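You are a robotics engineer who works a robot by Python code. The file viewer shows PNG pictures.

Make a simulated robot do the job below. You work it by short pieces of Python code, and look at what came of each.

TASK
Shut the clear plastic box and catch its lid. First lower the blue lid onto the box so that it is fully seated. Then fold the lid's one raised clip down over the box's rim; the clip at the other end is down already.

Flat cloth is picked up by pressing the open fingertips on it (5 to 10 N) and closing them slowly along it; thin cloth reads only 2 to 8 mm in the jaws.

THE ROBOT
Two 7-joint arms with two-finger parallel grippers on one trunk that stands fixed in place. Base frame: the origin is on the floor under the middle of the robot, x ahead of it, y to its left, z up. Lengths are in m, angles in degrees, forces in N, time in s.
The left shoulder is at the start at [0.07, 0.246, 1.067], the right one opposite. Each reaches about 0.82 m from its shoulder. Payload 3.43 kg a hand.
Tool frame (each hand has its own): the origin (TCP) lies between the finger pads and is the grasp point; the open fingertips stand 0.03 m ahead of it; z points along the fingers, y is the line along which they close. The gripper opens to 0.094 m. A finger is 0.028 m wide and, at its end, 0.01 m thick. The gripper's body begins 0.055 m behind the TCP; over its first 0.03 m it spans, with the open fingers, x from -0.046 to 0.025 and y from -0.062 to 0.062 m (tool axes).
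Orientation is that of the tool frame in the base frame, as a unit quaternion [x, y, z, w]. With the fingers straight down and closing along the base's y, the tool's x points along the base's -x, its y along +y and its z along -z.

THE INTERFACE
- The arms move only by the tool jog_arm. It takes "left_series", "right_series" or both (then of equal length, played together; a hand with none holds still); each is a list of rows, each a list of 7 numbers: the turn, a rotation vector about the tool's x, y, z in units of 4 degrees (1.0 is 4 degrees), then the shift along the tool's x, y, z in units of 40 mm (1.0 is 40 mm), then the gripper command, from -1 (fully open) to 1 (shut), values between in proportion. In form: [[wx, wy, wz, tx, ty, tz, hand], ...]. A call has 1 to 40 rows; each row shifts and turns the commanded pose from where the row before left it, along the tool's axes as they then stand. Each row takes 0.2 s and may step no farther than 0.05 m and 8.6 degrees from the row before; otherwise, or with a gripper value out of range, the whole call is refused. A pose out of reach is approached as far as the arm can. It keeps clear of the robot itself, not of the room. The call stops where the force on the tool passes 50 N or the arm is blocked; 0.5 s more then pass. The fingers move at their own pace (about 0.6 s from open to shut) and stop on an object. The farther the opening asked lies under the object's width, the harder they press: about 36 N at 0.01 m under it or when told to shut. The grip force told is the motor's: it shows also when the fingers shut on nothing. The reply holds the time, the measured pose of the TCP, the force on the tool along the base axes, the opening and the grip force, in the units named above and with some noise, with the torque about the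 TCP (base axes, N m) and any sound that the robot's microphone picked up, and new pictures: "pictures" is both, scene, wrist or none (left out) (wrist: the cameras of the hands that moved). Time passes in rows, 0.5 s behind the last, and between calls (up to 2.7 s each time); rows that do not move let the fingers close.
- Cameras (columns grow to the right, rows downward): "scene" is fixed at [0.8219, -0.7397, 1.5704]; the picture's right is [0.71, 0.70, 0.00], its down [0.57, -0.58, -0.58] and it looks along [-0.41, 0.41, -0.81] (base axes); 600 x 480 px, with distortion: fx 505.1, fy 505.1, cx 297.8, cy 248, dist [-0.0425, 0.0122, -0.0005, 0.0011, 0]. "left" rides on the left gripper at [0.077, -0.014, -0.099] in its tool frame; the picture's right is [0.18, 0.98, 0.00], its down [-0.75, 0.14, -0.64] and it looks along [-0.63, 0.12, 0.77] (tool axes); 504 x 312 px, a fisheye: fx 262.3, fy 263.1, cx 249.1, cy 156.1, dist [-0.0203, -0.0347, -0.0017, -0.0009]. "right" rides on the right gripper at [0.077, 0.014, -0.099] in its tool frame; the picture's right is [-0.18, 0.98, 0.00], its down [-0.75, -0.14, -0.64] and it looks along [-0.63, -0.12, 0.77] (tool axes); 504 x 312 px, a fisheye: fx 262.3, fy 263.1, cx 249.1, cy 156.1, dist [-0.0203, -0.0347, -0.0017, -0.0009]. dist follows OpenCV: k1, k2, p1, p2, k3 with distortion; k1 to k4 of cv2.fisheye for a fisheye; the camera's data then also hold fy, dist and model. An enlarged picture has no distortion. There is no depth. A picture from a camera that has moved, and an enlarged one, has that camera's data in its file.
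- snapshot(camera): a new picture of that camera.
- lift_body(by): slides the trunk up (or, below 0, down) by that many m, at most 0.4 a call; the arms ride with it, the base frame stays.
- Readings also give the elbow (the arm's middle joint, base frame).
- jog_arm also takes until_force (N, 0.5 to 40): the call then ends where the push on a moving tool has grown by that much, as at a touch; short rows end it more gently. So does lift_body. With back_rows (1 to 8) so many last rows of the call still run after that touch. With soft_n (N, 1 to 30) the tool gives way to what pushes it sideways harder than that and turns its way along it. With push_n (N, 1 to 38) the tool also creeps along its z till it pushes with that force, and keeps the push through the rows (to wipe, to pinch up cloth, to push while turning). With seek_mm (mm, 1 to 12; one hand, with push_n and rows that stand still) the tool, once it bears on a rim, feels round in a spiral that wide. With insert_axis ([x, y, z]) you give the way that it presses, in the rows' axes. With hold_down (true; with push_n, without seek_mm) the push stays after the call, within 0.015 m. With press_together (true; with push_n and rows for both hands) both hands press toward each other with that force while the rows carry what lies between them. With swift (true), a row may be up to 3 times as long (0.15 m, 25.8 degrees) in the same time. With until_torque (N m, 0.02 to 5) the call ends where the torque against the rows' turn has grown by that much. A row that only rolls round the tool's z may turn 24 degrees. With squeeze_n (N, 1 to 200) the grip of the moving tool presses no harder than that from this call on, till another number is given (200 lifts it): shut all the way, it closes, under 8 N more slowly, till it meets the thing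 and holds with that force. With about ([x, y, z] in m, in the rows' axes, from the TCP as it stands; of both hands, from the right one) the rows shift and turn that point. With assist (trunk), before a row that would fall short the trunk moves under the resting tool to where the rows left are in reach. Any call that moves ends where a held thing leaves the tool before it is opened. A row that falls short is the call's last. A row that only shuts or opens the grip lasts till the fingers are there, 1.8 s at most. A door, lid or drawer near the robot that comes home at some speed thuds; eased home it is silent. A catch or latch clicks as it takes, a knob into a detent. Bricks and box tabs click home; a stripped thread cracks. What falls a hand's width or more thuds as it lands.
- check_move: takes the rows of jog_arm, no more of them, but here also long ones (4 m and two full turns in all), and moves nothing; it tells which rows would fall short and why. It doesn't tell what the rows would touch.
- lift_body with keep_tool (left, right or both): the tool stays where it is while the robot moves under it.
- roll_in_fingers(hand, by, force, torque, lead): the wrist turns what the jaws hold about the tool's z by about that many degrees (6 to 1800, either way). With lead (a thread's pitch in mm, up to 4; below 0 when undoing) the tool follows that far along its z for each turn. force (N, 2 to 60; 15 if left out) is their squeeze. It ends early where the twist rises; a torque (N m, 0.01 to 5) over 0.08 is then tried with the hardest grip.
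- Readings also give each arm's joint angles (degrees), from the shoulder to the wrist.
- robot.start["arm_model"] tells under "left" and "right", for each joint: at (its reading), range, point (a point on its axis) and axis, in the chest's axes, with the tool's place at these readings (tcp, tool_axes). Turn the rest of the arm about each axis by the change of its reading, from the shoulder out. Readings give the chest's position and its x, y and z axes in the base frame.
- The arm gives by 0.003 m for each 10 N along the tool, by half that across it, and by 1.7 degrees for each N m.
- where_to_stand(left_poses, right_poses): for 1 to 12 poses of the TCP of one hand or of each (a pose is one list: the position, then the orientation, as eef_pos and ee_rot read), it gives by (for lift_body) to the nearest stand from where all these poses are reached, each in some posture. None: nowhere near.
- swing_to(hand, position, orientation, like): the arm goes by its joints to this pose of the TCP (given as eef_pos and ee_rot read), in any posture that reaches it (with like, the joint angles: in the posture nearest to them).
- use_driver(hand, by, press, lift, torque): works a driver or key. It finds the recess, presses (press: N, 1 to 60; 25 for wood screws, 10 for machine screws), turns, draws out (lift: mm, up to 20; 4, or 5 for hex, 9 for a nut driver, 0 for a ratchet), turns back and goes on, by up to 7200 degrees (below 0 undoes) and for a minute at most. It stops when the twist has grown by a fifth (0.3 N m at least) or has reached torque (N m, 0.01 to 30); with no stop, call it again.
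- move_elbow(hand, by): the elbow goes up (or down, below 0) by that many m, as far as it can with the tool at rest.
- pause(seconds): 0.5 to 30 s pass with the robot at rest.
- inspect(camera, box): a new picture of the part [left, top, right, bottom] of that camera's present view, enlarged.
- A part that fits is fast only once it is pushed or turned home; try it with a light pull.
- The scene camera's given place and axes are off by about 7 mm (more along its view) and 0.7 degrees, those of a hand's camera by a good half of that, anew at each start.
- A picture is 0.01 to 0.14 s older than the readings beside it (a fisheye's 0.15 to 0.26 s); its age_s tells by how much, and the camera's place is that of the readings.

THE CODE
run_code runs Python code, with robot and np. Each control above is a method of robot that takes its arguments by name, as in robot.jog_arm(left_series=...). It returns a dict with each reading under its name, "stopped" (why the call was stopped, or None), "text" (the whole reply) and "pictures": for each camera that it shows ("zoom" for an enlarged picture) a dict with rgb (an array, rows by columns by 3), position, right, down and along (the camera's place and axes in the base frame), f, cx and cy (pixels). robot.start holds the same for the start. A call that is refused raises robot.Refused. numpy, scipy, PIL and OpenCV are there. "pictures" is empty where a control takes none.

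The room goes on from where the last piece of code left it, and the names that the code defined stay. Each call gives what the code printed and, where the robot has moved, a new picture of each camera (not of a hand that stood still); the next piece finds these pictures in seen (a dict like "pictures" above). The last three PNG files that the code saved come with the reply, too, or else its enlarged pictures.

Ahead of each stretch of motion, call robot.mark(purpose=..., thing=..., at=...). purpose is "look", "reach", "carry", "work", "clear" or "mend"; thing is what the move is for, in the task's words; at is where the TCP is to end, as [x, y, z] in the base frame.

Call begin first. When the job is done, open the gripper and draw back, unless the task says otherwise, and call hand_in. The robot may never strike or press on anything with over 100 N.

Request:
begin()

```text
The code runs in /workdir/runs/start0.
time: 0.0
left_eef_pos: [0.4886, -0.0289, 1.0649]
left_ee_rot: [0.0, 1.0, 0.0, 0.001]
left_force: [-0.1, 0.6, -0.4]
left_wrist_torque: [-0.02, 0.01, 0.01]
left_grip_width: 0.094
left_grasp_force: 0.2
left_joint angles: [150.3, -9.4, 38.1, 73.7, 16.0, -92.5, 67.8]
left_elbow: [0.2302, 0.1813, 1.2992]
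right_eef_pos: [0.3275, -0.3657, 0.9362]
right_ee_rot: [0.0, 1.0, 0.0, 0.001]
right_force: [0.6, -0.1, 0.0]
right_wrist_torque: [0.01, -0.02, -0.02]
right_grip_width: 0.0938
right_grasp_force: 0.0
right_joint angles: [169.6, -16.1, -30.9, 136.5, 41.2, -53.5, -34.7]
right_elbow: [0.1448, -0.1797, 1.3411]
trunk travel left (down, up): [-0.647, 0.193]
chest position: [-0.0002, -0.001, 1.0667]
chest axes: [[1.0, 0.0, -0.0001], [0.0, 1.0, 0.0001], [0.0001, -0.0001, 1.0]]
at 0 s; pictures: scene, right, left
```

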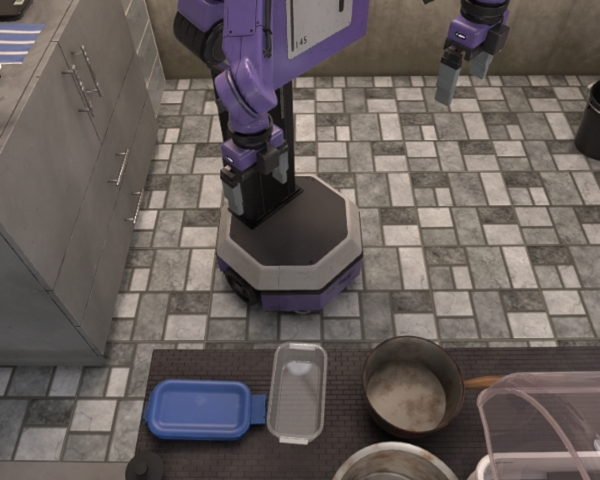

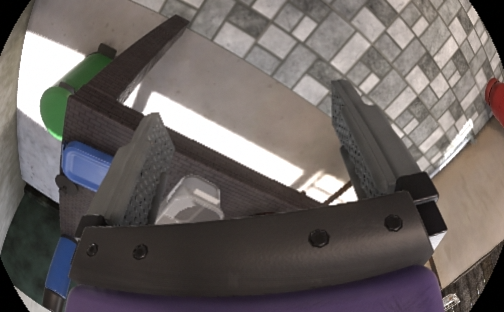

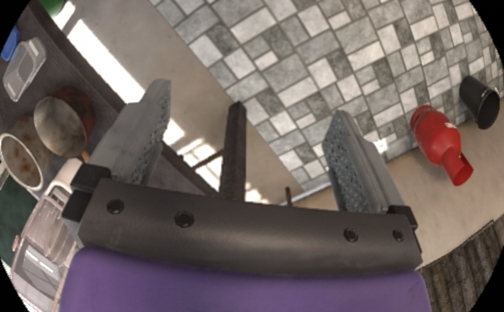

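```python
print(robot.start.keys())
print(robot.start['arm_model'])
for k,p in robot.start['pictures'].items():
    print(k,{a:b for a,b in p.items() if a!='rgb'})
z1=robot.inspect(camera='scene',box=[130,320,350,480])
print({a:b for a,b in z1['pictures']['zoom'].items() if a!='rgb'}, z1['pictures']['zoom']['rgb'].shape)
z2=robot.inspect(camera='scene',box=[135,360,275,460])
z3=robot.inspect(camera='scene',box=[240,335,360,455])
```

```text
dict_keys(['stopped', 'text', 'time', 'left_eef_pos', 'left_ee_rot', 'left_force', 'left_wrist_torque', 'left_grip_width', 'left_grasp_force', 'left_joint angles', 'left_elbow', 'right_eef_pos', 'right_ee_rot', 'right_force', 'right_wrist_torque', 'right_grip_width', 'right_grasp_force', 'right_joint angles', 'right_elbow', 'trunk travel left (down, up)', 'chest position', 'chest axes', 'pictures', 'arm_model'])
{'left': {'at': [150.31, -9.36, 38.15, 73.74, 16.05, -92.46, 67.82], 'range': [[-66.0, 170.0], [-23.0, 147.0], [-147.0, 147.0], [2.0, 144.0], [-164.0, 164.0], [-164.0, 164.0], [-172.0, 172.0]], 'point': [[0.0699, 0.1772, 0.0001], [0.0699, 0.2464, 0.0001], [0.1123, 0.2323, 0.0745], [0.2301, 0.1813, 0.2341], [0.3185, 0.1142, 0.2392], [0.488, -0.0292, 0.1897], [0.488, -0.0292, 0.1347]], 'axis': [[0.0, -1.0, 0.0001], [-0.8688, 0.0001, 0.4952], [-0.4886, 0.1625, -0.8572], [0.5999, 0.7759, -0.1949], [-0.745, 0.6306, 0.2176], [-0.802, -0.3268, 0.5], [-0.0003, 0.0002, 1.0]], 'slides': [False, False, False, False, False, False, False], 'tcp': [0.488, -0.0293, -0.0003], 'tool_axes': [[-1.0, 0.0, -0.0003], [0.0, 1.0, -0.0002], [0.0003, -0.0002, -1.0]]}, 'right': {'at': [169.6, -16.08, -30.93, 136.48, 41.25, -53.55, -34.69], 'range': [[-66.0, 170.0], [-23.0, 147.0], [-147.0, 147.0], [2.0, 144.0], [-164.0, 164.0], [-164.0, 164.0], [-172.0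, 172.0]], 'point': [[0.0699, -0.177, 0.0001], [0.0699, -0.2462, 0.0001], [0.0849, -0.2221, 0.0822], [0.1459, -0.1806, 0.2733], [0.2187, -0.2435, 0.2179], [0.3263, -0.3665, 0.0597], [0.3263, -0.3665, 0.0047]], 'axis': [[0.0, -1.0, 0.0001], [0.9836, 0.0, -0.1804], [0.1733, 0.277, 0.9451], [0.4628, 0.8242, -0.3265], [0.473, -0.541, -0.6954], [-0.4927, -0.7116, -0.5008], [0.0009, 0.0002, -1.0]], 'slides': [False, False, False, False, False, False, False], 'tcp': [0.3265, -0.3665, -0.1303], 'tool_axes': [[-1.0, 0.0005, -0.0009], [0.0005, 1.0, 0.0002], [0.0009, 0.0002, -1.0]]}}
scene {'position': array([ 0.8219, -0.7397,  1.5704]), 'right': array([0.7114, 0.7028, 0.    ]), 'down': array([ 0.5711, -0.5781, -0.5828]), 'along': array([-0.4096,  0.4146, -0.8126]), 'f': 505.1, 'cx': 297.8, 'cy': 248.0, 'fy': 505.1, 'dist': array([-0.0425,  0.0122, -0.0005,  0.0011,  0.    ]), 'model': 'radial', 'age_s': 0.022}
right {'position': array([ 0.2509, -0.3509,  1.0357]), 'right': array([ 1.846e-01,  9.828e-01, -3.000e-04]), 'down': array([ 0.7526, -0.1412,  0.6431]), 'along': array([ 0.632 , -0.1189, -0.7657]), 'f': 262.3, 'cx': 249.1, 'cy': 156.1, 'fy': 263.1, 'dist': array([-0.0203, -0.0347, -0.0017, -0.0009]), 'model': 'fisheye', 'age_s': 0.186}
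left {'position': array([ 0.4117, -0.0454,  1.1654]), 'right': array([-1.822e-01,  9.833e-01, -6.000e-04]), 'down': array([0.7528, 0.1399, 0.6432]), 'along': array([ 0.6325,  0.1167, -0.7657]), 'f': 262.3, 'cx': 249.1, 'cy': 156.1, 'fy': 263.1, 'dist': array([-0.0203, -0.0347, -0.0017, -0.0009]), 'model': 'fisheye', 'age_s': 0.227}
{'position': array([ 0.8219, -0.7397,  1.5704]), 'right': array([0.7114, 0.7028, 0.    ]), 'down': array([ 0.5711, -0.5781, -0.5828]), 'along': array([-0.4096,  0.4146, -0.8126]), 'f': 1359.3, 'cx': 458.4, 'cy': -174.4, 'age_s': 0.022} (479, 600, 3)
at 0 s; pictures: 002_zoom.png, 003_zoom.png, 004_zoom.png
```

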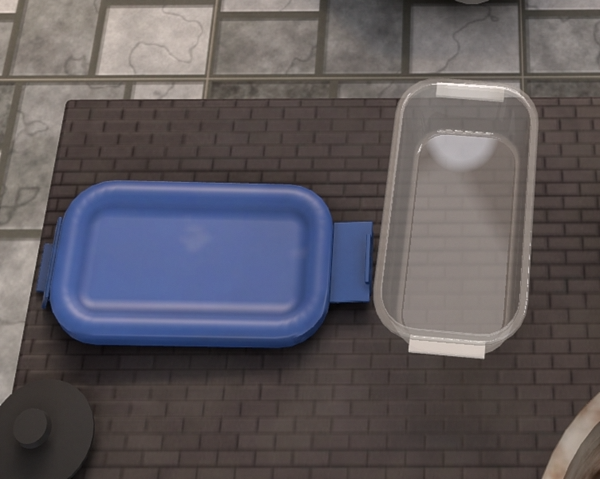

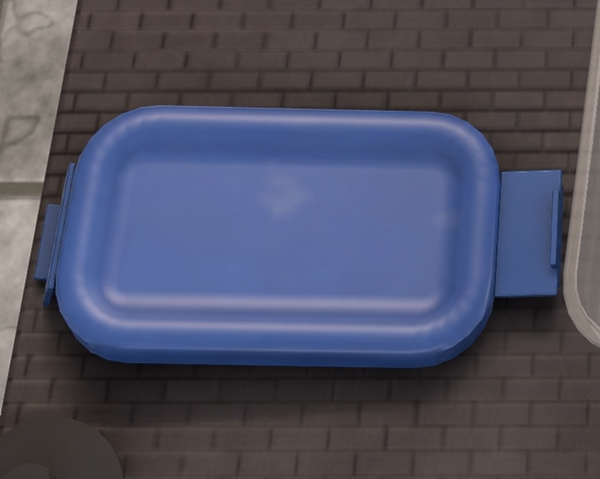

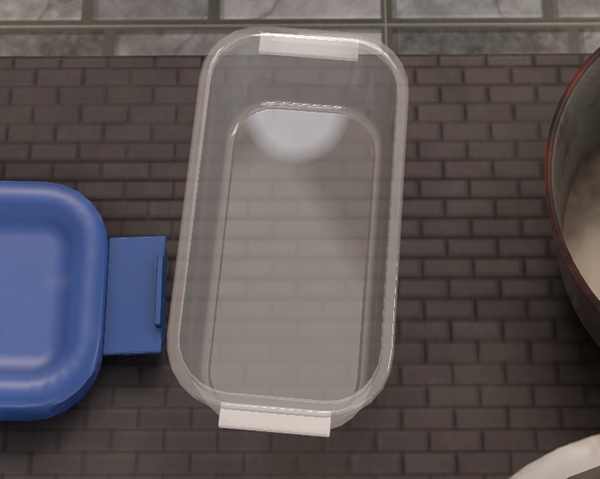

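```python
z4=robot.inspect(camera='right',box=[40,110,240,250])
z5=robot.inspect(camera='left',box=[0,10,110,130])
z6=robot.inspect(camera='scene',box=[225,380,295,440])
for z in (z4,z5,z6):
    print({a:b for a,b in z['pictures']['zoom'].items() if a!='rgb'}, z['pictures']['zoom']['rgb'].shape)
```

```text
{'position': array([ 0.2509, -0.3509,  1.0357]), 'right': array([ 1.846e-01,  9.828e-01, -3.000e-04]), 'down': array([ 0.7526, -0.1412,  0.6431]), 'along': array([ 0.632 , -0.1189, -0.7657]), 'f': 440.6, 'cx': 519.2, 'cy': 188.8, 'age_s': 0.186} (504, 504, 3)
{'position': array([ 0.4117, -0.0454,  1.1654]), 'right': array([-1.822e-01,  9.833e-01, -6.000e-04]), 'down': array([0.7528, 0.1399, 0.6432]), 'along': array([ 0.6325,  0.1167, -0.7657]), 'f': 247.9, 'cx': 531.4, 'cy': 531.4, 'age_s': 0.227} (504, 504, 3)
{'position': array([ 0.8219, -0.7397,  1.5704]), 'right': array([0.7114, 0.7028, 0.    ]), 'down': array([ 0.5711, -0.5781, -0.5828]), 'along': array([-0.4096,  0.4146, -0.8126]), 'f': 3958.6, 'cx': 599.1, 'cy': -1038.0, 'age_s': 0.022} (479, 600, 3)
at 0 s; pictures: 005_zoom.png, 006_zoom.png, 007_zoom.png
```

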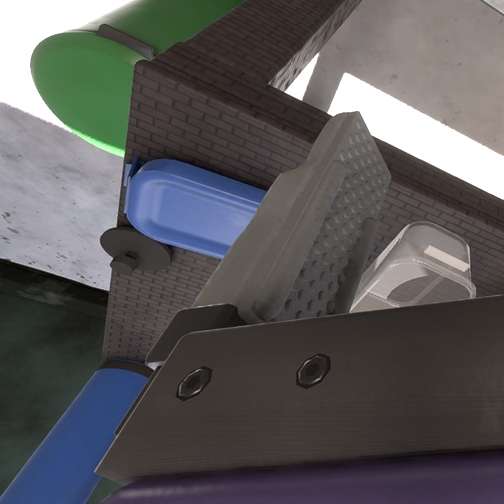

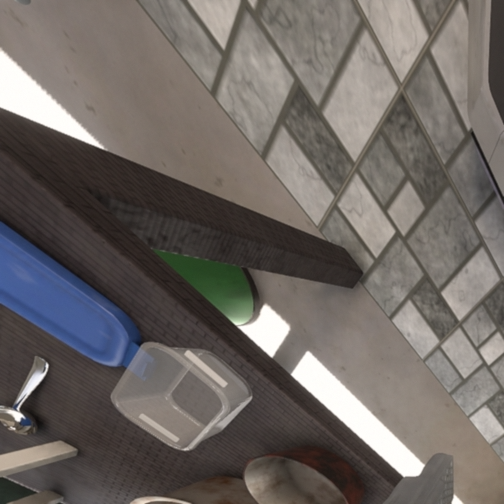

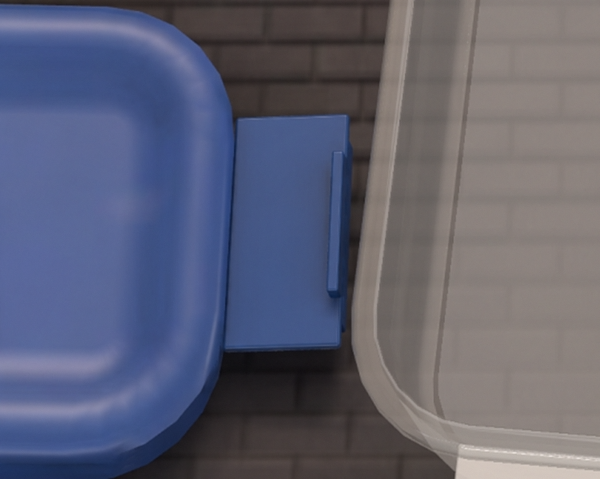

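```python
import cv2
from PIL import Image, ImageDraw
from scipy.spatial.transform import Rotation as R
def Z(cam,box):
    return robot.inspect(camera=cam,box=box)['pictures']['zoom']
def ray(p,u,v):
    if 'dist' in p and p.get('model'):
        K=np.array([[p['f'],0,p['cx']],[0,p['fy'],p['cy']],[0,0,1]])
        pt=np.array([[[u,v]]],float)
        if p['model']=='fisheye': n=cv2.fisheye.undistortPoints(pt,K,np.array(p['dist']))[0,0]
        else: n=cv2.undistortPoints(pt,K,np.array(p['dist']))[0,0]
    else: n=((u-p['cx'])/p['f'],(v-p['cy'])/p['f'])
    d=p['right']*n[0]+p['down']*n[1]+p['along']
    return np.array(p['position']),d/np.linalg.norm(d)
def onz(p,u,v,z):
    o,d=ray(p,u,v); return o+d*(z-o[2])/d[2]
def tri(*obs):
    A=np.zeros((3,3));b=np.zeros(3);rs=[ray(*o) for o in obs]
    for o,d in rs:
        M=np.eye(3)-np.outer(d,d);A+=M;b+=M@o
    x=np.linalg.solve(A,b)
    return x,[float(np.linalg.norm(np.cross(x-o,d))) for o,d in rs]
def proj(p,X):
    X=np.atleast_2d(X)-p['position']
    c=np.stack([X@p['right'],X@p['down'],X@p['along']],1)
    if 'dist' in p and p.get('model'):
        K=np.array([[p['f'],0,p['cx']],[0,p['fy'],p['cy']],[0,0,1]])
        if p['model']=='fisheye': return cv2.fisheye.projectPoints(c[:,None,:],np.zeros(3),np.zeros(3),K,np.array(p['dist']))[0][:,0]
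        return cv2.projectPoints(c,np.zeros(3),np.zeros(3),K,np.array(p['dist']))[0][:,0]
    return np.stack([p['cx']+p['f']*c[:,0]/c[:,2],p['cy']+p['f']*c[:,1]/c[:,2]],1)
np.set_printoptions(precision=4,suppress=True)
S1=z1['pictures']['zoom'];S2=z2['pictures']['zoom'];S3=z3['pictures']['zoom'];R1=z4['pictures']['zoom'];L1=z5['pictures']['zoom'];S4=z6['pictures']['zoom']
L2=Z('left',[2,36,52,104])
R2=Z('right',[150,165,230,235])
R3=Z('right',[52,130,122,200])
for p in (L2,R2,R3): print(p['f'],p['cx'],p['cy'])
```

```text
267.8 574.0 574.0
1481.2 612.3 -16.3
1104.1 1089.8 202.0
at 0 s; pictures: 008_zoom.png, 009_zoom.png, 010_zoom.png
```

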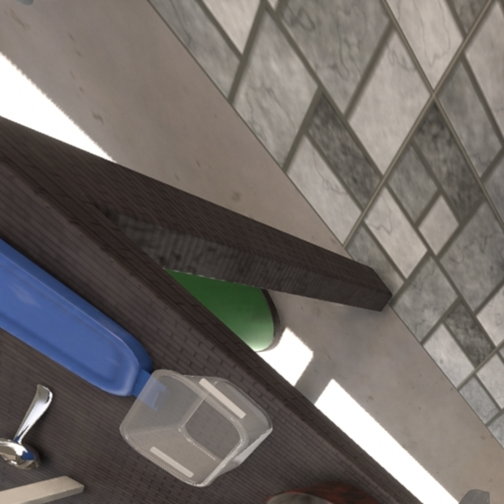

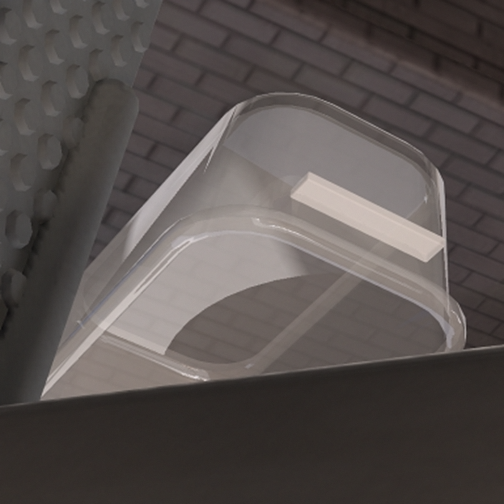

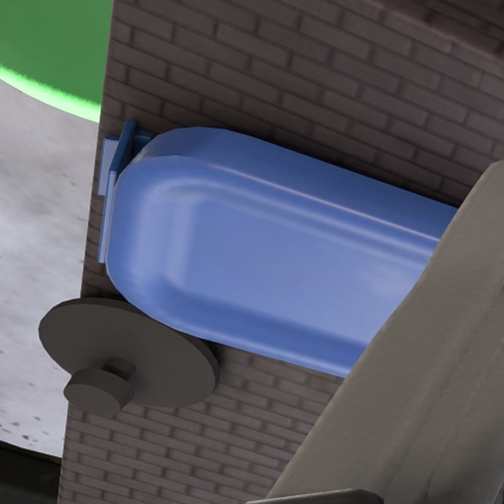

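```python
print('corner',tri((S1,67,100),(R1,137,63)))
print('knob',tri((S1,30,426),(R3,92,398)))
# far ledge outer top corners
print('ledge far L',tri((S3,259,37),(R2,308,178),(L2,203,378)))
print('ledge far R',tri((S3,359,43),(R2,443,243),(L2,246,414)))
print('ledge near L',tri((S3,219,420),(L2,150,451)))
print('ledge near R',tri((S3,330,428),(L2,192,478)))
print('down clip tab a',tri((S2,46,205),(R3,104,138)))
print('down clip tab b',tri((S2,35,277),(R3,98,193)))
print('down clip top a',tri((S2,72,163),(R3,112,170)))
print('down clip top b',tri((S2,48,292),(R3,100,262)))
S5=Z('scene',[135,385,185,440]); S6=Z('scene',[265,335,335,385]); S7=Z('scene',[258,400,333,455])
```

```text
corner (array([ 0.3478, -0.6583,  0.7101]), [0.013302980971584477, 0.013302980971584527])
knob (array([ 0.5198, -0.7943,  0.7486]), [0.010762869331098518, 0.010762869331098584])
ledge far L (array([ 0.5341, -0.4873,  0.7559]), [0.013648516791908628, 0.0026467170527246244, 0.012640516702127038])
ledge far R (array([ 0.5682, -0.4584,  0.7555]), [0.01330231716571424, 0.002135670540866873, 0.012637547308076822])
ledge near L (array([ 0.6417, -0.6138,  0.7598]), [0.011914892997315045, 0.01191489299731496])
ledge near R (array([ 0.6756, -0.5852,  0.7587]), [0.011205026530546666, 0.011205026530546737])
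down clip tab a (array([ 0.4245, -0.7276,  0.72  ]), [0.012184556460108256, 0.012184556460108261])
down clip tab b (array([ 0.4456, -0.7475,  0.7208]), [0.01217134496752399, 0.012171344967524042])
down clip top a (array([ 0.4266, -0.711 ,  0.7394]), [0.012322824893857803, 0.012322824893858117])
down clip top b (array([ 0.4626, -0.7472,  0.7397]), [0.01167499102310034, 0.01167499102310027])
at 0 s; pictures: 011_zoom.png, 012_zoom.png, 013_zoom.png
```

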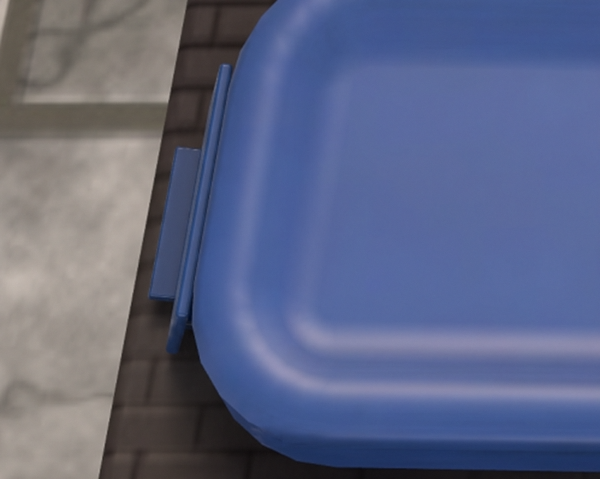

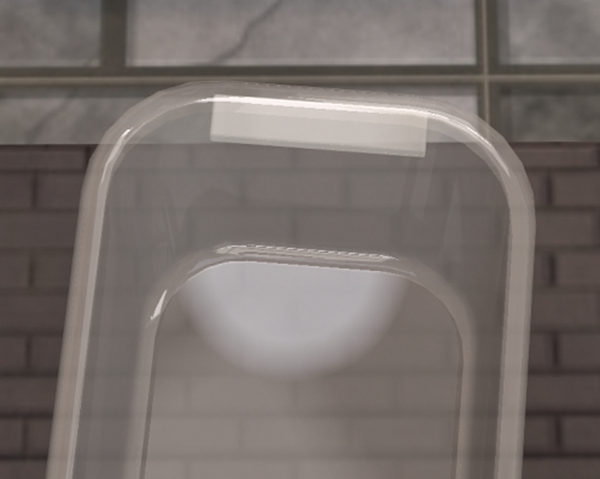

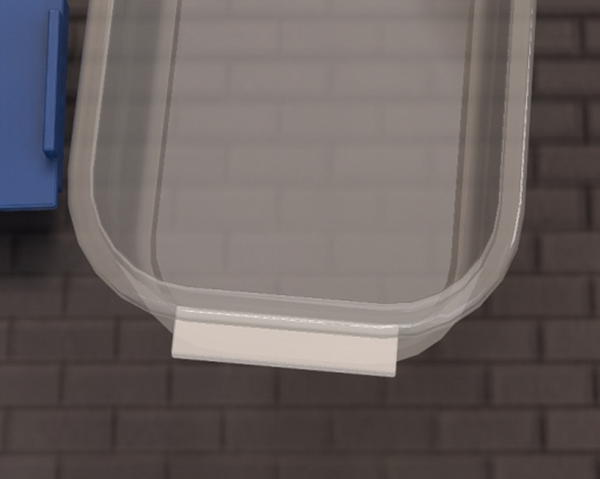

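```python
SG1=Z('scene',[205,130,305,225]); SG2=Z('scene',[415,20,515,115]); RF=Z('right',[100,40,400,240])
st=robot.start
def pose(r,h): return np.array(r[h+'_eef_pos']),R.from_quat(r[h+'_ee_rot']).as_matrix()
for h,p in (('right',SG1),('left',SG2),('right',RF)):
    P,Rm=pose(st,h)
    pts=np.array([[sx*0.007,sy*0.047,0.03] for sy in(-1,1) for sx in (-1,0,1)])
    print(h,proj(p,P+pts@Rm.T))
for z in (0.73,0.74):
    a=onz(S2,300,107,z-0.004);b=onz(S2,280,350,z-0.004);print(z,a,b,np.linalg.norm(a-b))
    a=onz(S2,62,235,z-0.004);b=onz(S2,498,235,z-0.004);print(z,a,b,np.linalg.norm(a-b))
```

```text
right [[177.1516 361.4561]
 [163.8886 350.7036]
 [150.7123 340.0214]
 [374.7284 220.7207]
 [361.4089 210.8672]
 [348.1727 201.0754]]
left [[159.8377 376.157 ]
 [142.9088 367.0482]
 [126.0946 358.0012]
 [315.0257 256.9554]
 [298.3373 248.6348]
 [281.757  240.368 ]]
right [[150.3986 256.882 ]
 [144.6542 244.2486]
 [138.573  230.8745]
 [360.9131 223.6441]
 [361.1839 209.0084]
 [361.4718 193.4458]]
0.73 [ 0.4786 -0.6237  0.726 ] [ 0.5485 -0.6905  0.726 ] 0.09667818207728178
0.73 [ 0.4525 -0.7233  0.726 ] [ 0.5753 -0.602   0.726 ] 0.17260685136146045
0.74 [ 0.4826 -0.6251  0.736 ] [ 0.5517 -0.6911  0.736 ] 0.09553324860881562
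0.74 [ 0.4569 -0.7235  0.736 ] [ 0.5782 -0.6036  0.736 ] 0.17056271527238584
at 0 s; pictures: 014_zoom.png, 015_zoom.png, 016_zoom.png
```

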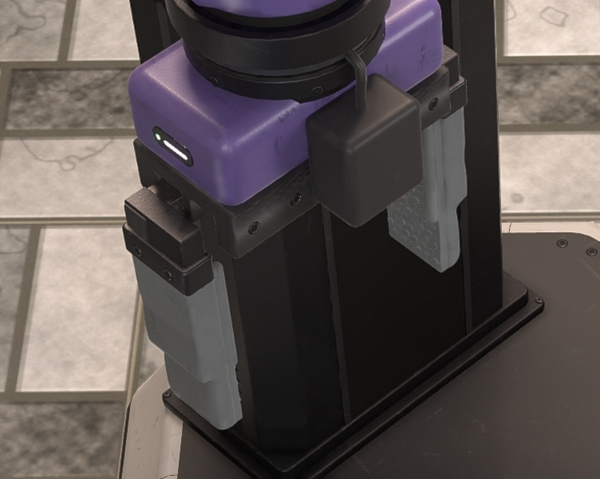

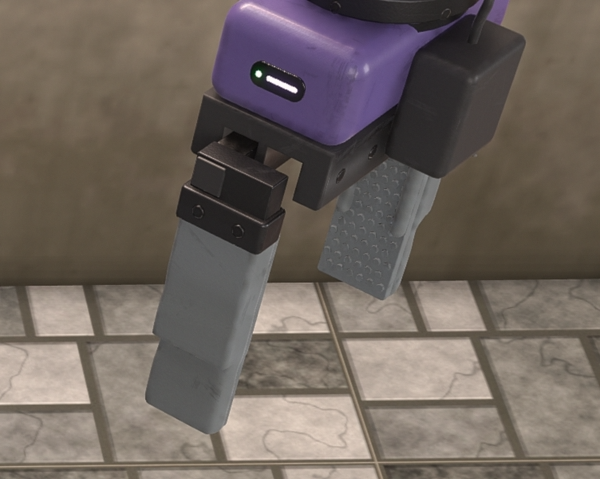

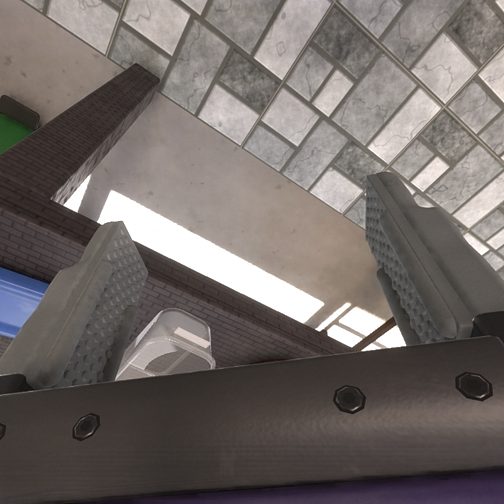

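```python
RFa=Z('right',[125,100,195,170]); RFb=Z('right',[305,65,375,135]); LFa=Z('left',[125,65,195,135]); LFb=Z('left',[300,95,370,165])
im=np.concatenate([np.concatenate([RFa['rgb'],RFb['rgb']],1),np.concatenate([LFa['rgb'],LFb['rgb']],1)],0)
Image.fromarray(im).save('a.png')
for h,p,sy in (('right',RFa,-1),('right',RFb,1),('left',LFa,-1),('left',LFb,1)):
    P,Rm=pose(st,h)
    pts=np.array([[sx*0.014,sy*0.047,0.03] for sx in (-1,1)])
    print(h,proj(p,P+pts@Rm.T))
```

```text
right [[410.1795 333.3564]
 [302.1707  95.8172]]
right [[149.8807 419.7569]
 [154.6798 160.3729]]
left [[364.5092 420.3364]
 [361.9029 161.6708]]
left [[130.7521 365.2723]
 [239.8186 127.9261]]
at 0 s; pictures: a.png
```

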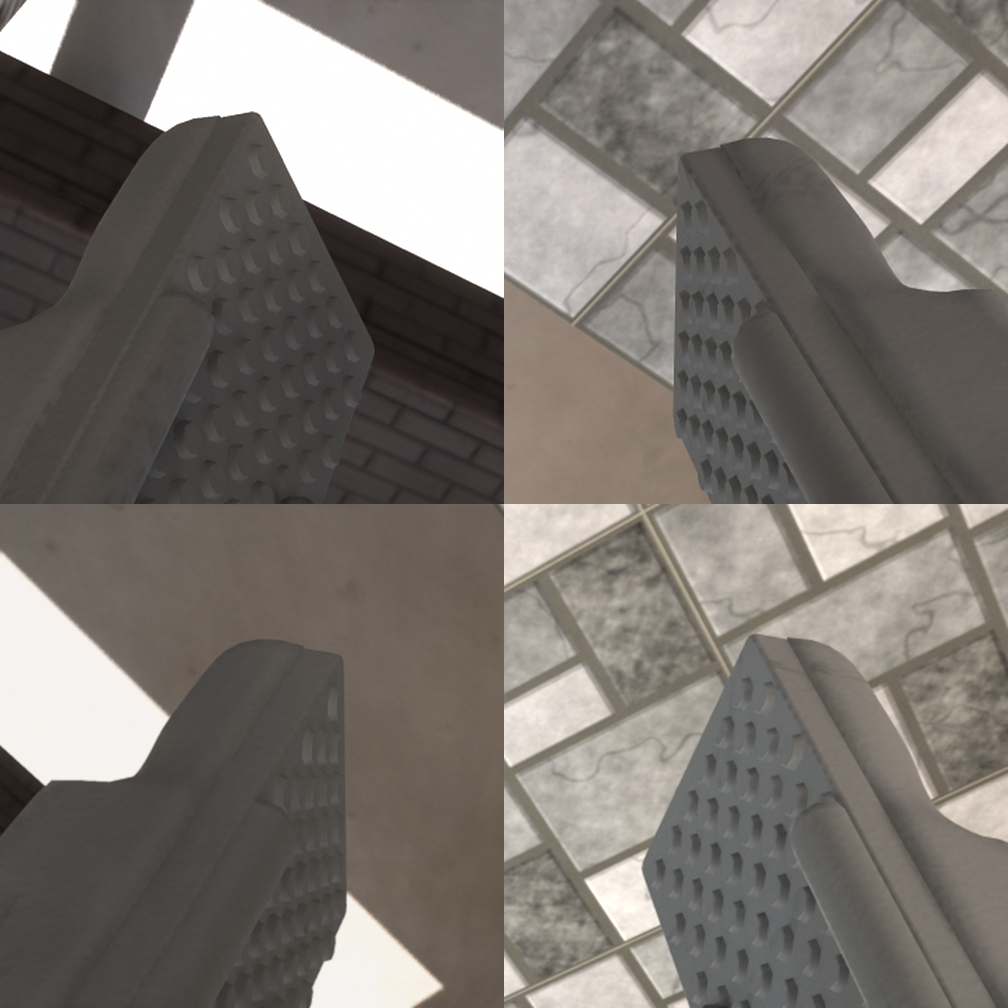

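```python
from scipy.optimize import least_squares
for p in (S1,S2,S3,S4,S5,S6,S7,SG1,SG2): p['cam']='scene'
for p in (R1,R2,R3,RF,RFa,RFb): p['cam']='right'
for p in (L1,L2,LFa,LFb): p['cam']='left'
CAL={c:np.zeros(6) for c in('scene','right','left')}
def cor(p,cal=None):
    cal=(cal or CAL)[p['cam']]
    M=np.stack([p['right'],p['down'],p['along']],1)
    U,_,Vt=np.linalg.svd(M);M=U@Vt
    q=dict(p);q['position']=p['position']+M@cal[:3]
    M2=M@R.from_rotvec(cal[3:]).as_matrix()
    q['right'],q['down'],q['along']=M2.T
    return q
PR0=pose(st,'right');PL0=pose(st,'left')
fing=[(RFa,PR0,-1,-1,375,352),(RFa,PR0,1,-1,259,111),(RFb,PR0,-1,1,169,412),(RFb,PR0,1,1,175,153),
(LFa,PL0,-1,-1,347,406),(LFa,PL0,1,-1,344,150),(LFb,PL0,-1,1,138,363),(LFb,PL0,1,1,247,129),
(SG1,PR0,1,1,388,232),(SG1,PR0,-1,1,442,271),(SG2,PL0,1,1,319,268),(SG2,PL0,-1,1,383,300)]
feats={'corner':[(S1,67,100),(R1,137,63)],'knob':[(S1,30,426),(R3,92,398)],
'lfL':[(S6,215,95),(R2,308,178),(L2,203,378)],'lfR':[(S6,427,110),(R2,443,243),(L2,246,414)],
'lnL':[(S7,172,354),(L2,150,451)],'lnR':[(S7,395,371),(L2,192,478)],
'taba':[(S5,176,148),(R3,104,138)],'tabb':[(S5,150,296),(R3,98,193)],
'topa':[(S5,221,64),(R3,111,170)],'topb':[(S5,173,316),(R3,99,262)]}
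def BA(verbose=True):
    names=list(feats)
    X0=[tri(*[(cor(p),u,v) for p,u,v in feats[n]])[0] for n in names]
    def unpack(x): return {'scene':x[:6],'right':x[6:12],'left':x[12:18]},x[18:21],x[21:].reshape(-1,3)
    def res(x):
        cal,fg,X=unpack(x);r=[]
        r+=list(cal['scene']/np.array([.007,.007,.012,.012,.012,.012]))
        for c in('right','left'): r+=list(cal[c]/np.array([.004,.004,.006,.007,.007,.007]))
        r+=list(fg/np.array([.001,.0007,.002]))
        for p,(P,Rm),sx,sy,u,v in fing:
            Xw=P+Rm@np.array([sx*(.014+fg[0]),sy*(.047+fg[1]),.03+fg[2]])
            s=p['f']*(0.0012 if p['cam']=='scene' else 0.002)
            r+=list((proj(cor(p,cal),Xw)[0]-[u,v])/s)
        for n,Xi in zip(names,X):
            for p,u,v in feats[n]:
                s=np.hypot(1.5,p['f']*(0.0005 if p['cam']=='scene' else 0.0015))
                r+=list((proj(cor(p,cal),Xi)[0]-[u,v])/s)
        return np.array(r)
    x0=np.concatenate([CAL['scene'],CAL['right'],CAL['left'],np.zeros(3),np.ravel(X0)])
    s=least_squares(res,x0,x_scale=0.01,loss='soft_l1',f_scale=2)
    cal,fg,X=unpack(s.x);CAL.update(cal)
    if verbose:
        print(cal,fg,s.cost)
        for n,Xi in zip(names,X): print(n,Xi,[np.round(proj(cor(p),Xi)[0]-[u,v],1).tolist() for p,u,v in feats[n]])
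    return dict(zip(names,X))
PT=BA()
c=cor(S2)
for z in (0.73,0.74):
    a=onz(c,300,107,z);b=onz(c,280,350,z);print(z,a,b,np.linalg.norm(a-b))
    a=onz(c,62,235,z);b=onz(c,498,235,z);print(z,a,b,np.linalg.norm(a-b))
S8=Z('scene',[165,372,245,447]);S8['cam']='scene'
```

```text
{'scene': array([-0.0036, -0.0031,  0.0001,  0.0126, -0.0164,  0.0014]), 'right': array([ 0.0008, -0.0013,  0.0061, -0.0007, -0.0001,  0.0117]), 'left': array([ 0.0004,  0.001 ,  0.0013,  0.0017,  0.0014, -0.0056])} [-0.0004  0.0008 -0.0005] 7.524860592941385
corner [ 0.3364 -0.6562  0.7155] [[0.5, 0.2], [-0.4, -0.1]]
knob [ 0.5066 -0.7921  0.7492] [[-0.3, -0.1], [0.3, 0.1]]
lfL [ 0.5241 -0.4839  0.7636] [[-0.4, -0.3], [-0.3, 0.2], [0.6, 0.4]]
lfR [ 0.5571 -0.4558  0.7632] [[-0.6, 0.3], [1.1, 0.2], [-0.2, -0.0]]
lnL [ 0.6332 -0.6136  0.7655] [[-0.0, -0.0], [0.0, 0.0]]
lnR [ 0.6659 -0.5847  0.7634] [[0.4, 0.1], [-0.4, -1.0]]
taba [ 0.412  -0.7248  0.7232] [[-0.6, -0.2], [0.6, 0.2]]
tabb [ 0.433  -0.7455  0.7231] [[-0.7, -0.2], [0.7, 0.2]]
topa [ 0.4137 -0.709   0.7427] [[0.4, 0.1], [-0.4, -0.1]]
topb [ 0.4486 -0.7442  0.7427] [[1.3, 0.3], [-1.4, -0.4]]
0.73 [ 0.4554 -0.6276  0.73  ] [ 0.5267 -0.6942  0.73  ] 0.09753226929298199
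0.73 [ 0.4298 -0.7279  0.73  ] [ 0.553  -0.6053  0.73  ] 0.17385828917606405
0.74 [ 0.4597 -0.629   0.74  ] [ 0.5301 -0.6948  0.74  ] 0.09637410976116073
0.74 [ 0.4344 -0.7281  0.74  ] [ 0.5561 -0.6069  0.74  ] 0.17179378646065468
at 0 s; pictures: 021_zoom.png
```

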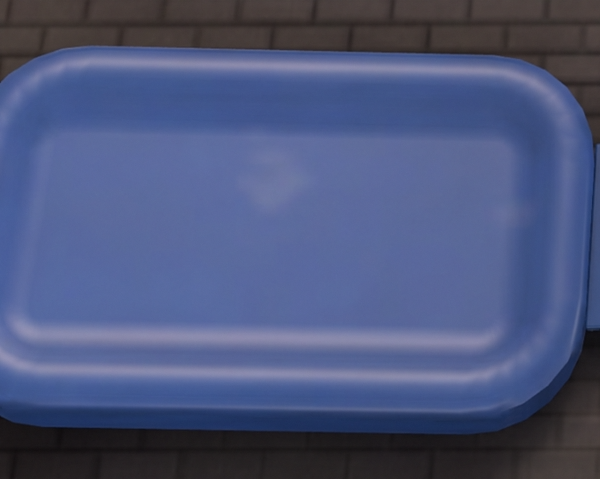

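```python
def rect(p,C,ang,z,half=(0.125,0.075),res=0.00025,grid=0.01):
    ex=np.array([np.cos(np.radians(ang)),np.sin(np.radians(ang)),0]);ey=np.array([-ex[1],ex[0],0])
    xs=np.arange(-half[0],half[0],res);ys=np.arange(half[1],-half[1],-res)
    gx,gy=np.meshgrid(xs,ys)
    X=np.array([C[0],C[1],z])+gx.reshape(-1,1)*ex+gy.reshape(-1,1)*ey
    uv=proj(cor(p),X).reshape(gx.shape+(2,)).astype(np.float32)
    im=cv2.remap(np.ascontiguousarray(p['rgb']),uv[...,0],uv[...,1],cv2.INTER_CUBIC)
    if grid:
        for x in np.arange(-20,21)*grid:
            for y in np.arange(-20,21)*grid:
                u=int(round((x+half[0])/res));v=int(round((half[1]-y)/res))
                if 0<=u<im.shape[1] and 0<=v<im.shape[0]: cv2.circle(im,(u,v),2 if (abs(x)<1e-6 or abs(y)<1e-6) else 1,(255,255,0),-1)
    return im
R4=Z('right',[66,138,118,190]);R4['cam']='right'
C=[0.495,-0.665]
Image.fromarray(np.concatenate([rect(S2,C,44,0.74),rect(R3,C,44,0.74)],0)).save('a.png')
Image.fromarray(R4['rgb']).resize((1008,1008),Image.BICUBIC).save('b.png')
Image.fromarray(rect(L2,C,44,0.74)).save('c.png')
```

```text
at 0 s; pictures: a.png, b.png, c.png
```

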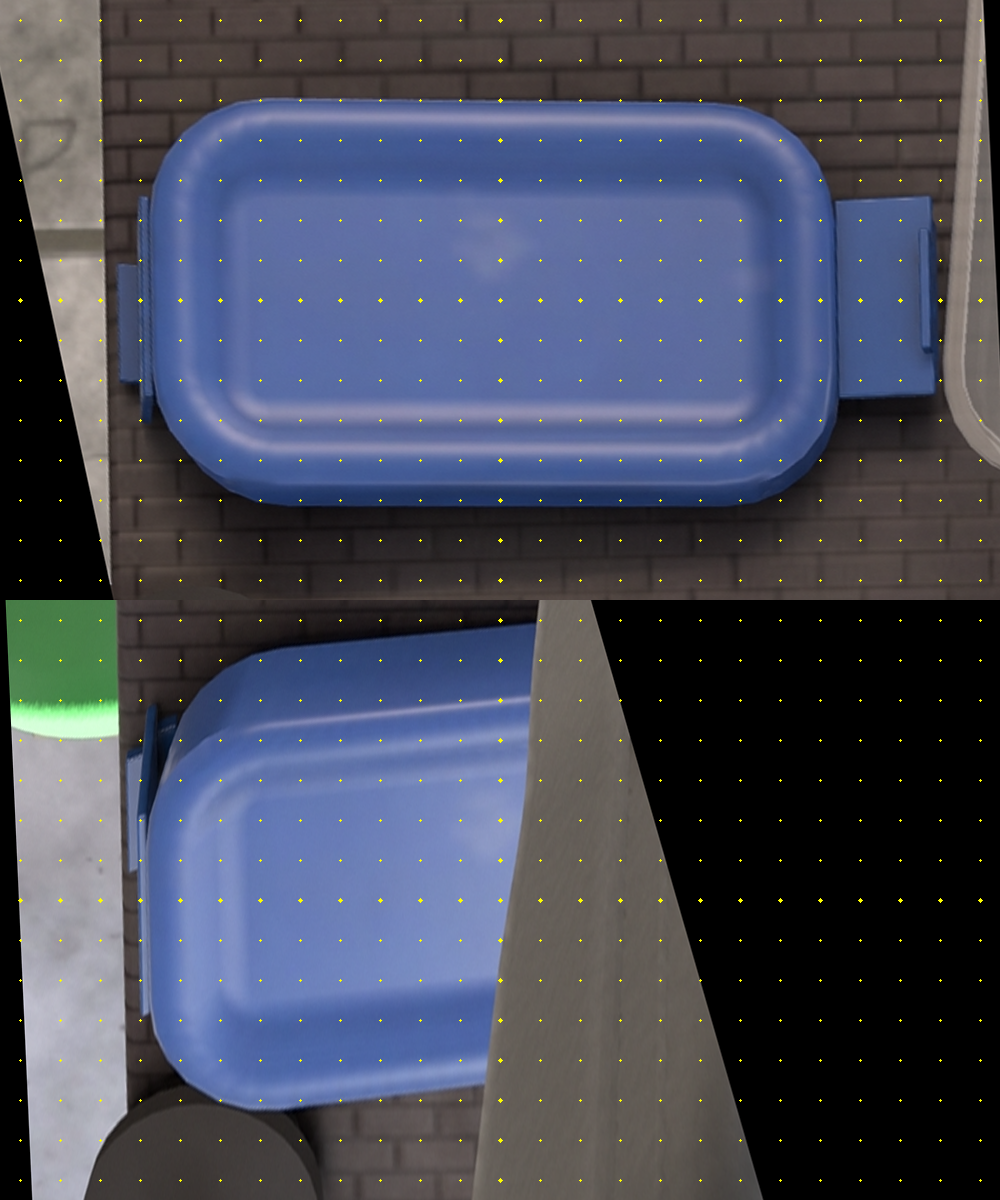

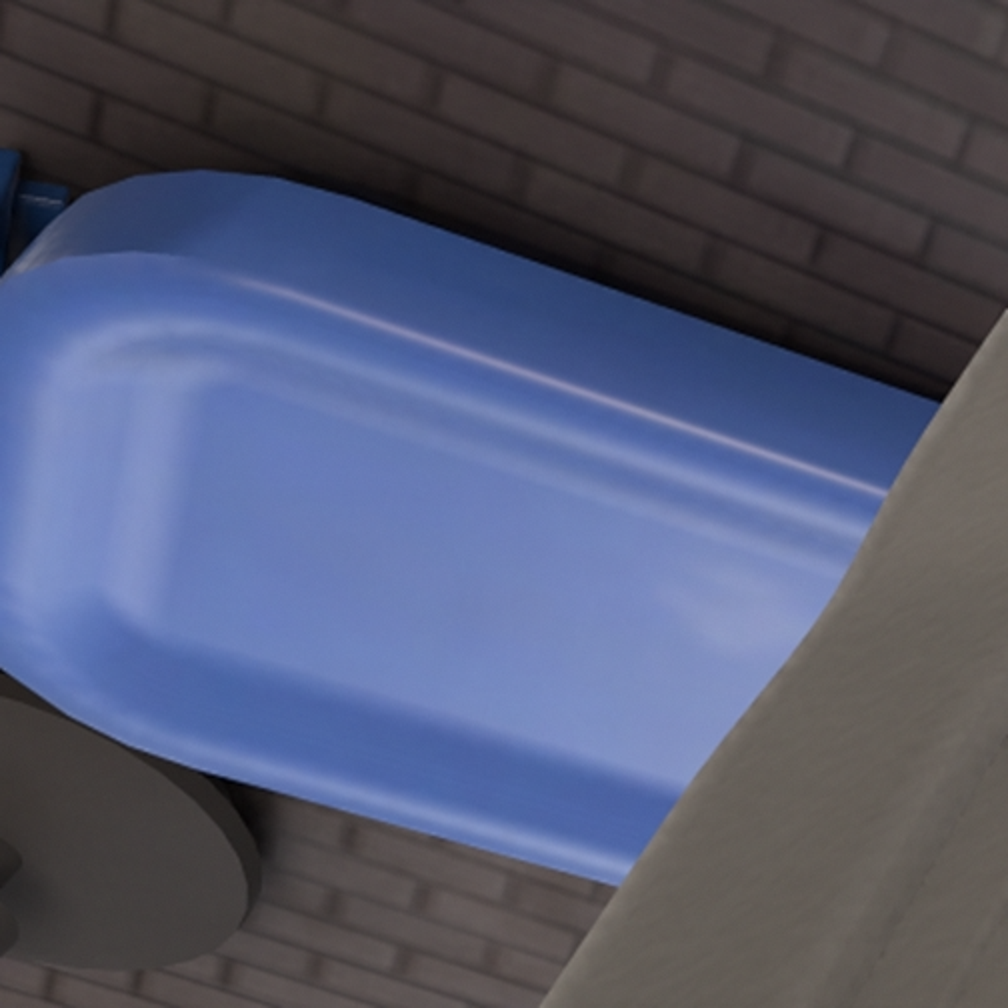

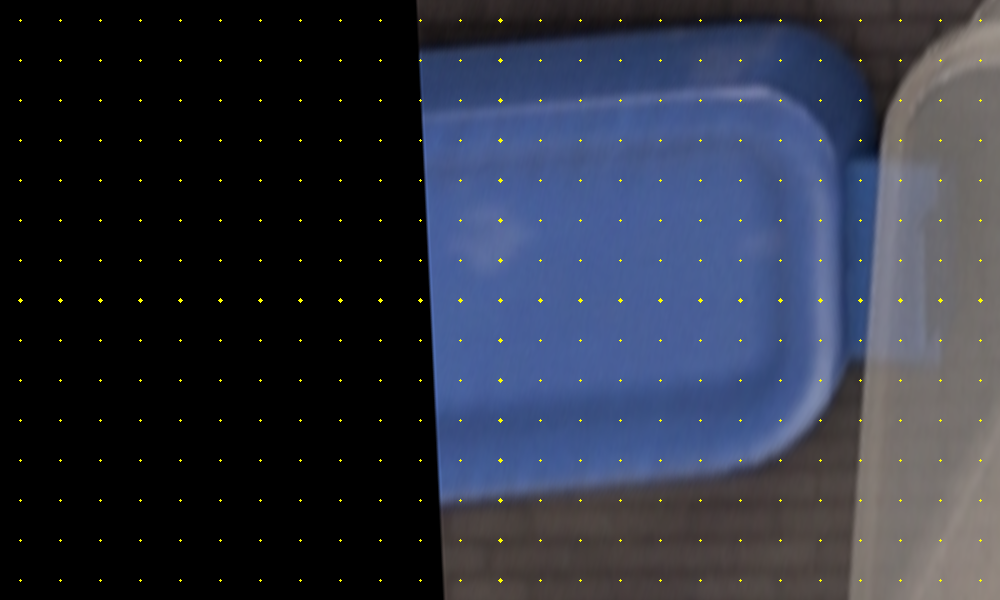

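```python
def Rdown(yaw,pitch=0,roll=0):
    a=np.radians(yaw);x=np.array([np.cos(a),np.sin(a),0]);z=np.array([0,0,-1.]);y=np.cross(z,x)
    return np.stack([x,y,z],1)@R.from_euler('y',pitch,degrees=True).as_matrix()@R.from_euler('x',roll,degrees=True).as_matrix()
def e(a): return np.array([np.cos(np.radians(a)),np.sin(np.radians(a)),0])
def pl(P,Rm): return [float(v) for v in list(P)+list(R.from_matrix(Rm).as_quat())]
Pg=np.array([0.495,-0.665,0.748])+0.097*e(44)
Pp=np.array([0.595,-0.5345,0.79])+0.099*e(130)
poses=[pl(Pg+[0,0,.11],Rdown(44)),pl(Pg,Rdown(44)),pl(Pp+[0,0,.05],Rdown(130)),pl(Pp,Rdown(130)),pl([0.595,-0.5345,0.81],Rdown(130))]
print(robot.where_to_stand(right_poses=poses))
AM=st['arm_model']['right']
def fk(q,chest):
    T=np.eye(4);pts=[]
    for i in range(7):
        a=np.array(AM['axis'][i]);a/=np.linalg.norm(a);p=np.array(AM['point'][i])
        pts.append(T[:3,:3]@p+T[:3,3]+chest)
        Ri=R.from_rotvec(a*np.radians(q[i]-AM['at'][i])).as_matrix()
        Ti=np.eye(4);Ti[:3,:3]=Ri;Ti[:3,3]=p-Ri@p;T=T@Ti
    return T[:3,:3]@AM['tcp']+T[:3,3]+chest,T[:3,:3]@np.array(AM['tool_axes']).T,np.array(pts)
for el in (2,10,20,30,40,50):
    q=list(AM['at']);q[3]=el;pts=fk(q,np.zeros(3))[2];print(el,np.linalg.norm(pts[5]-pts[1]))
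def rows_from(P0,R0,path):
    rows=[];P=P0.copy();Rm=R0.copy()
    for Pn,Rn,g in path:
        w=R.from_matrix(Rm.T@Rn).as_rotvec(degrees=True)/4;t=Rm.T@(Pn-P)/0.04
        rows.append([float(v) for v in list(w)+list(t)+[g]]);P,Rm=Pn,Rn
    return rows
def G(w): return float(np.clip(1-2*w/0.094,-1,1))
def seg(P0,R0,P1,R1,n,g0,g1=None,ease=True):
    if g1 is None:g1=g0
    rv=R.from_matrix(R0.T@R1).as_rotvec();out=[]
    for i in range(1,n+1):
        s=i/n
        if ease:s=s*s*(3-2*s)
        out.append((P0+(P1-P0)*s,R0@R.from_rotvec(rv*s).as_matrix(),g0+(g1-g0)*s))
    return out
path=seg(*PR0,Pg+[0,0,.11],Rdown(44),26,-1)+seg(Pg+[0,0,.11],Rdown(44),Pg,Rdown(44),6,-1)
print(robot.check_move(right_series=rows_from(*PR0,path))['text'])
Image.fromarray(np.concatenate([rect(S3,[0.595,-0.5345],130,0.775),rect(R2,[0.595,-0.5345],130,0.775)],0)).save('a.png')
Image.fromarray(rect(L2,[0.595,-0.5345],130,0.775)).save('b.png')
```

```text
{'stopped': None, 'text': 'by: None', 'by': None, 'pictures': {}}
2 0.6249267357045649
10 0.6267928369456449
20 0.6248534420717913
30 0.6181830578263656
40 0.6068332564769782
50 0.5908918727296177
every row is in reach
at 0 s; pictures: scene, a.png, b.png
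```

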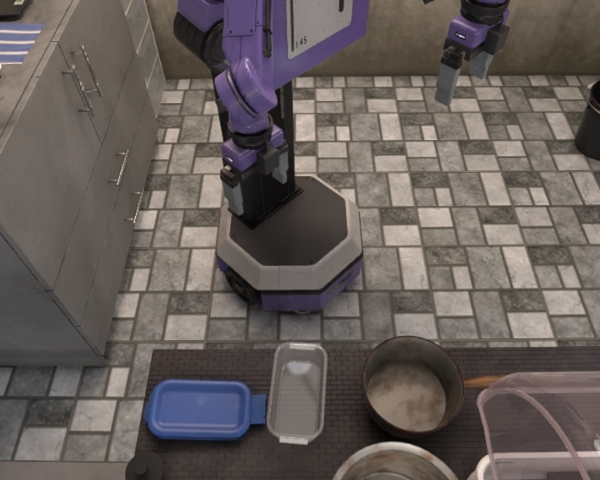

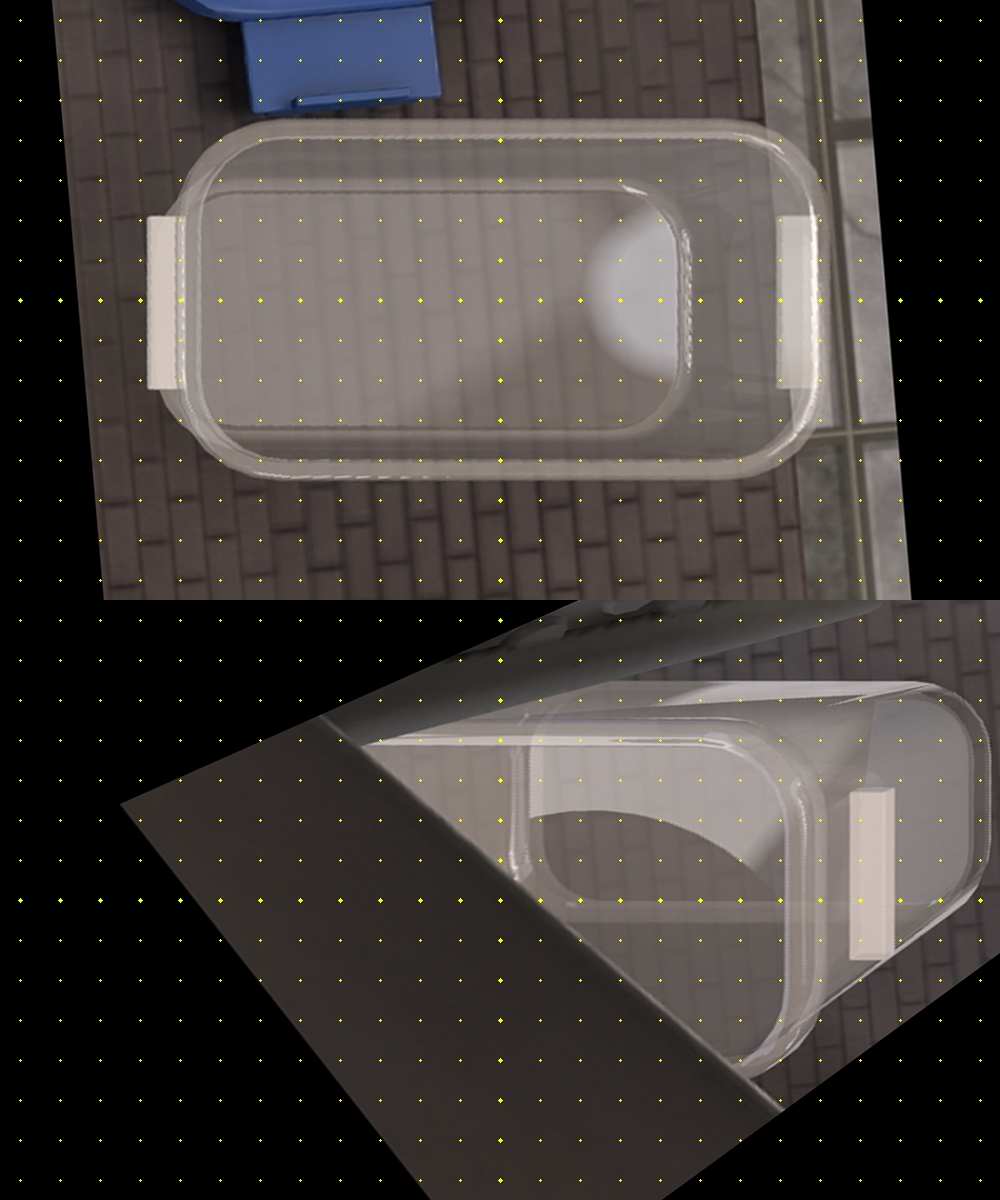

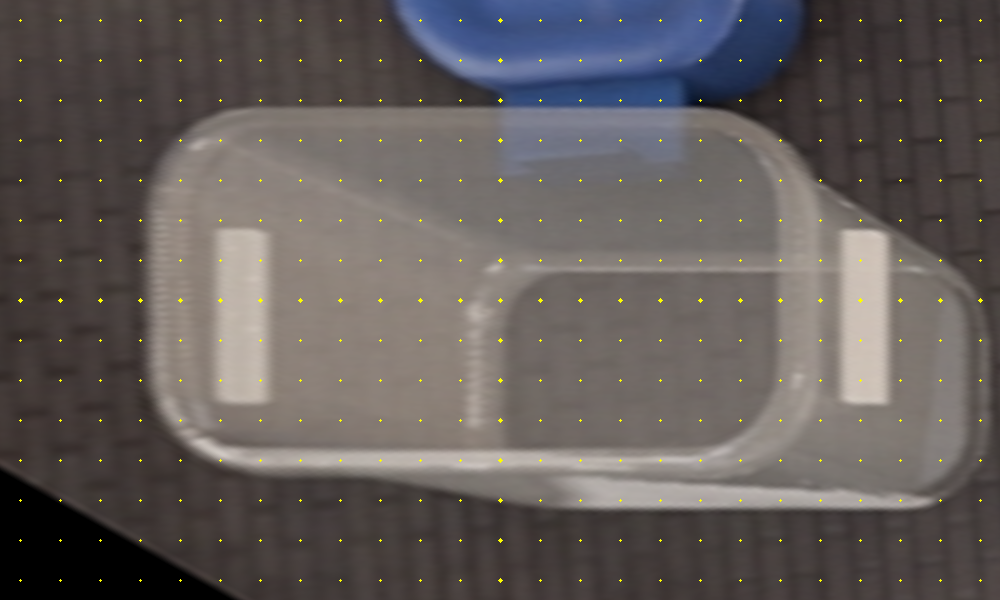

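```python
for p in poses: print(np.array(p[:3]),robot.where_to_stand(right_poses=[p])['by'])
W=[(Pg+[0,0,.11],Rdown(44)),(Pg,Rdown(44)),(Pg+[0,0,.10],Rdown(44)),(Pp+[0,0,.06],Rdown(130)),(Pp,Rdown(130)),(Pp+[0,0,.04],Rdown(130)),(np.array([0.595,-0.5345,0.81]),Rdown(130))]
path=[];a=PR0
for b in W: path+=seg(*a,*b,5,-1);a=b
print(robot.check_move(right_series=rows_from(*PR0,path))['text'])
sh=np.array([0.07,-0.247,1.0667])
for P,Rm in W:
    w=P-Rm[:,2]*0.19;print(np.linalg.norm((w-sh)[:2]),np.linalg.norm(w-sh))
```

```text
[ 0.5648 -0.5976  0.858 ] None
[ 0.5648 -0.5976  0.748 ] None
[ 0.5314 -0.4587  0.84  ] 0.0
[ 0.5314 -0.4587  0.79  ] -0.1
[ 0.595  -0.5345  0.81  ] None
every row is in reach
0.6064126729881729 0.6067009312343775
0.6064126729881729 0.6199193656925559
0.6064126729881729 0.6070914428326764
0.5075996434677001 0.5083013752180259
0.5075996434677001 0.5149507627419696
0.5075996434677001 0.5097433550803152
0.5985659946906439 0.6022708194823985
at 0 s; pictures: scene
```

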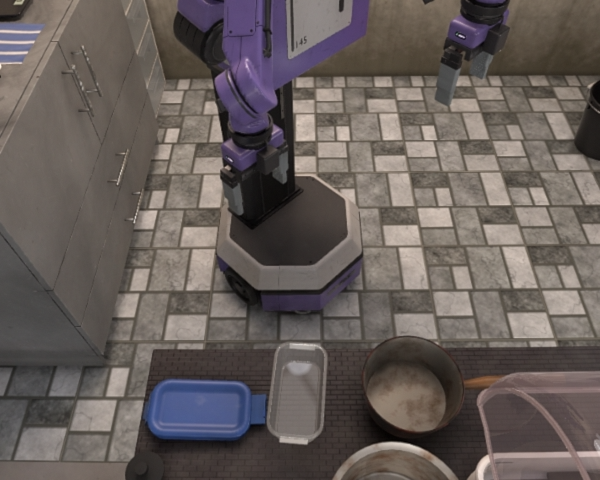

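```python
H=Pg+[0,0,0.095]
robot.mark(purpose='reach',thing='blue lid',at=[float(v) for v in H])
r=robot.lift_body(by=-0.08)
def show(r):
    P,Rm=pose(r,'right')
    print('t',r['time'],'stop',r['stopped'],'P',P,'yaw %.1f'%np.degrees(np.arctan2(Rm[1,0],Rm[0,0])),'z',Rm[:,2],'F',r['right_force'],'T',r['right_wrist_torque'],'w',r['right_grip_width'],r['right_grasp_force'])
show(r)
a=pose(r,'right')
r=robot.jog_arm(right_series=rows_from(*a,seg(*a,H,Rdown(44),25,-1,G(0.07))))
show(r);print(r['text'])
```

```text
t 1.5 stop None P [ 0.326  -0.3671  0.8568] yaw 180.0 z [ 0.004  0.    -1.   ] F [0.3, -0.3, 0.1] T [0.0, 0.01, 0.0] w 0.0938 0.1
t 7.0 stop None P [ 0.5652 -0.5971  0.8415] yaw 43.9 z [-0.0071  0.0015 -1.    ] F [-0.1, 0.1, 1.1] T [-0.01, 0.0, 0.02] w 0.071 0.0
time: 7.0
left_eef_pos: [0.4883, -0.0299, 0.9862]
left_ee_rot: [0.0, 1.0, 0.0, 0.001]
left_force: [0.8, -0.7, -0.3]
left_wrist_torque: [-0.02, 0.01, 0.01]
left_grip_width: 0.094
left_grasp_force: 0.0
left_joint angles: [150.3, -9.3, 38.2, 73.7, 16.0, -92.6, 67.9]
left_elbow: [0.2299, 0.1825, 1.2205]
right_eef_pos: [0.5652, -0.5971, 0.8415]
right_ee_rot: [0.927, 0.374, -0.003, -0.002]
right_force: [-0.1, 0.1, 1.1]
right_wrist_torque: [-0.01, 0.0, 0.02]
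right_grip_width: 0.071
right_grasp_force: 0.0
right_joint angles: [112.1, 21.2, -46.8, 38.0, 65.1, -96.2, 119.7]
right_elbow: [0.3169, -0.3724, 1.0666]
right joints allow a turn about the tool's z of: [50.0, -300.0]
trunk travel left (down, up): [-0.567, 0.273]
chest position: [-0.0001, 0.0001, 0.9863]
chest axes: [[1.0, 0.0, -0.0002], [0.0, 1.0, 0.0004], [0.0002, -0.0004, 1.0]]
at 7 s; pictures: scene, right, left
```

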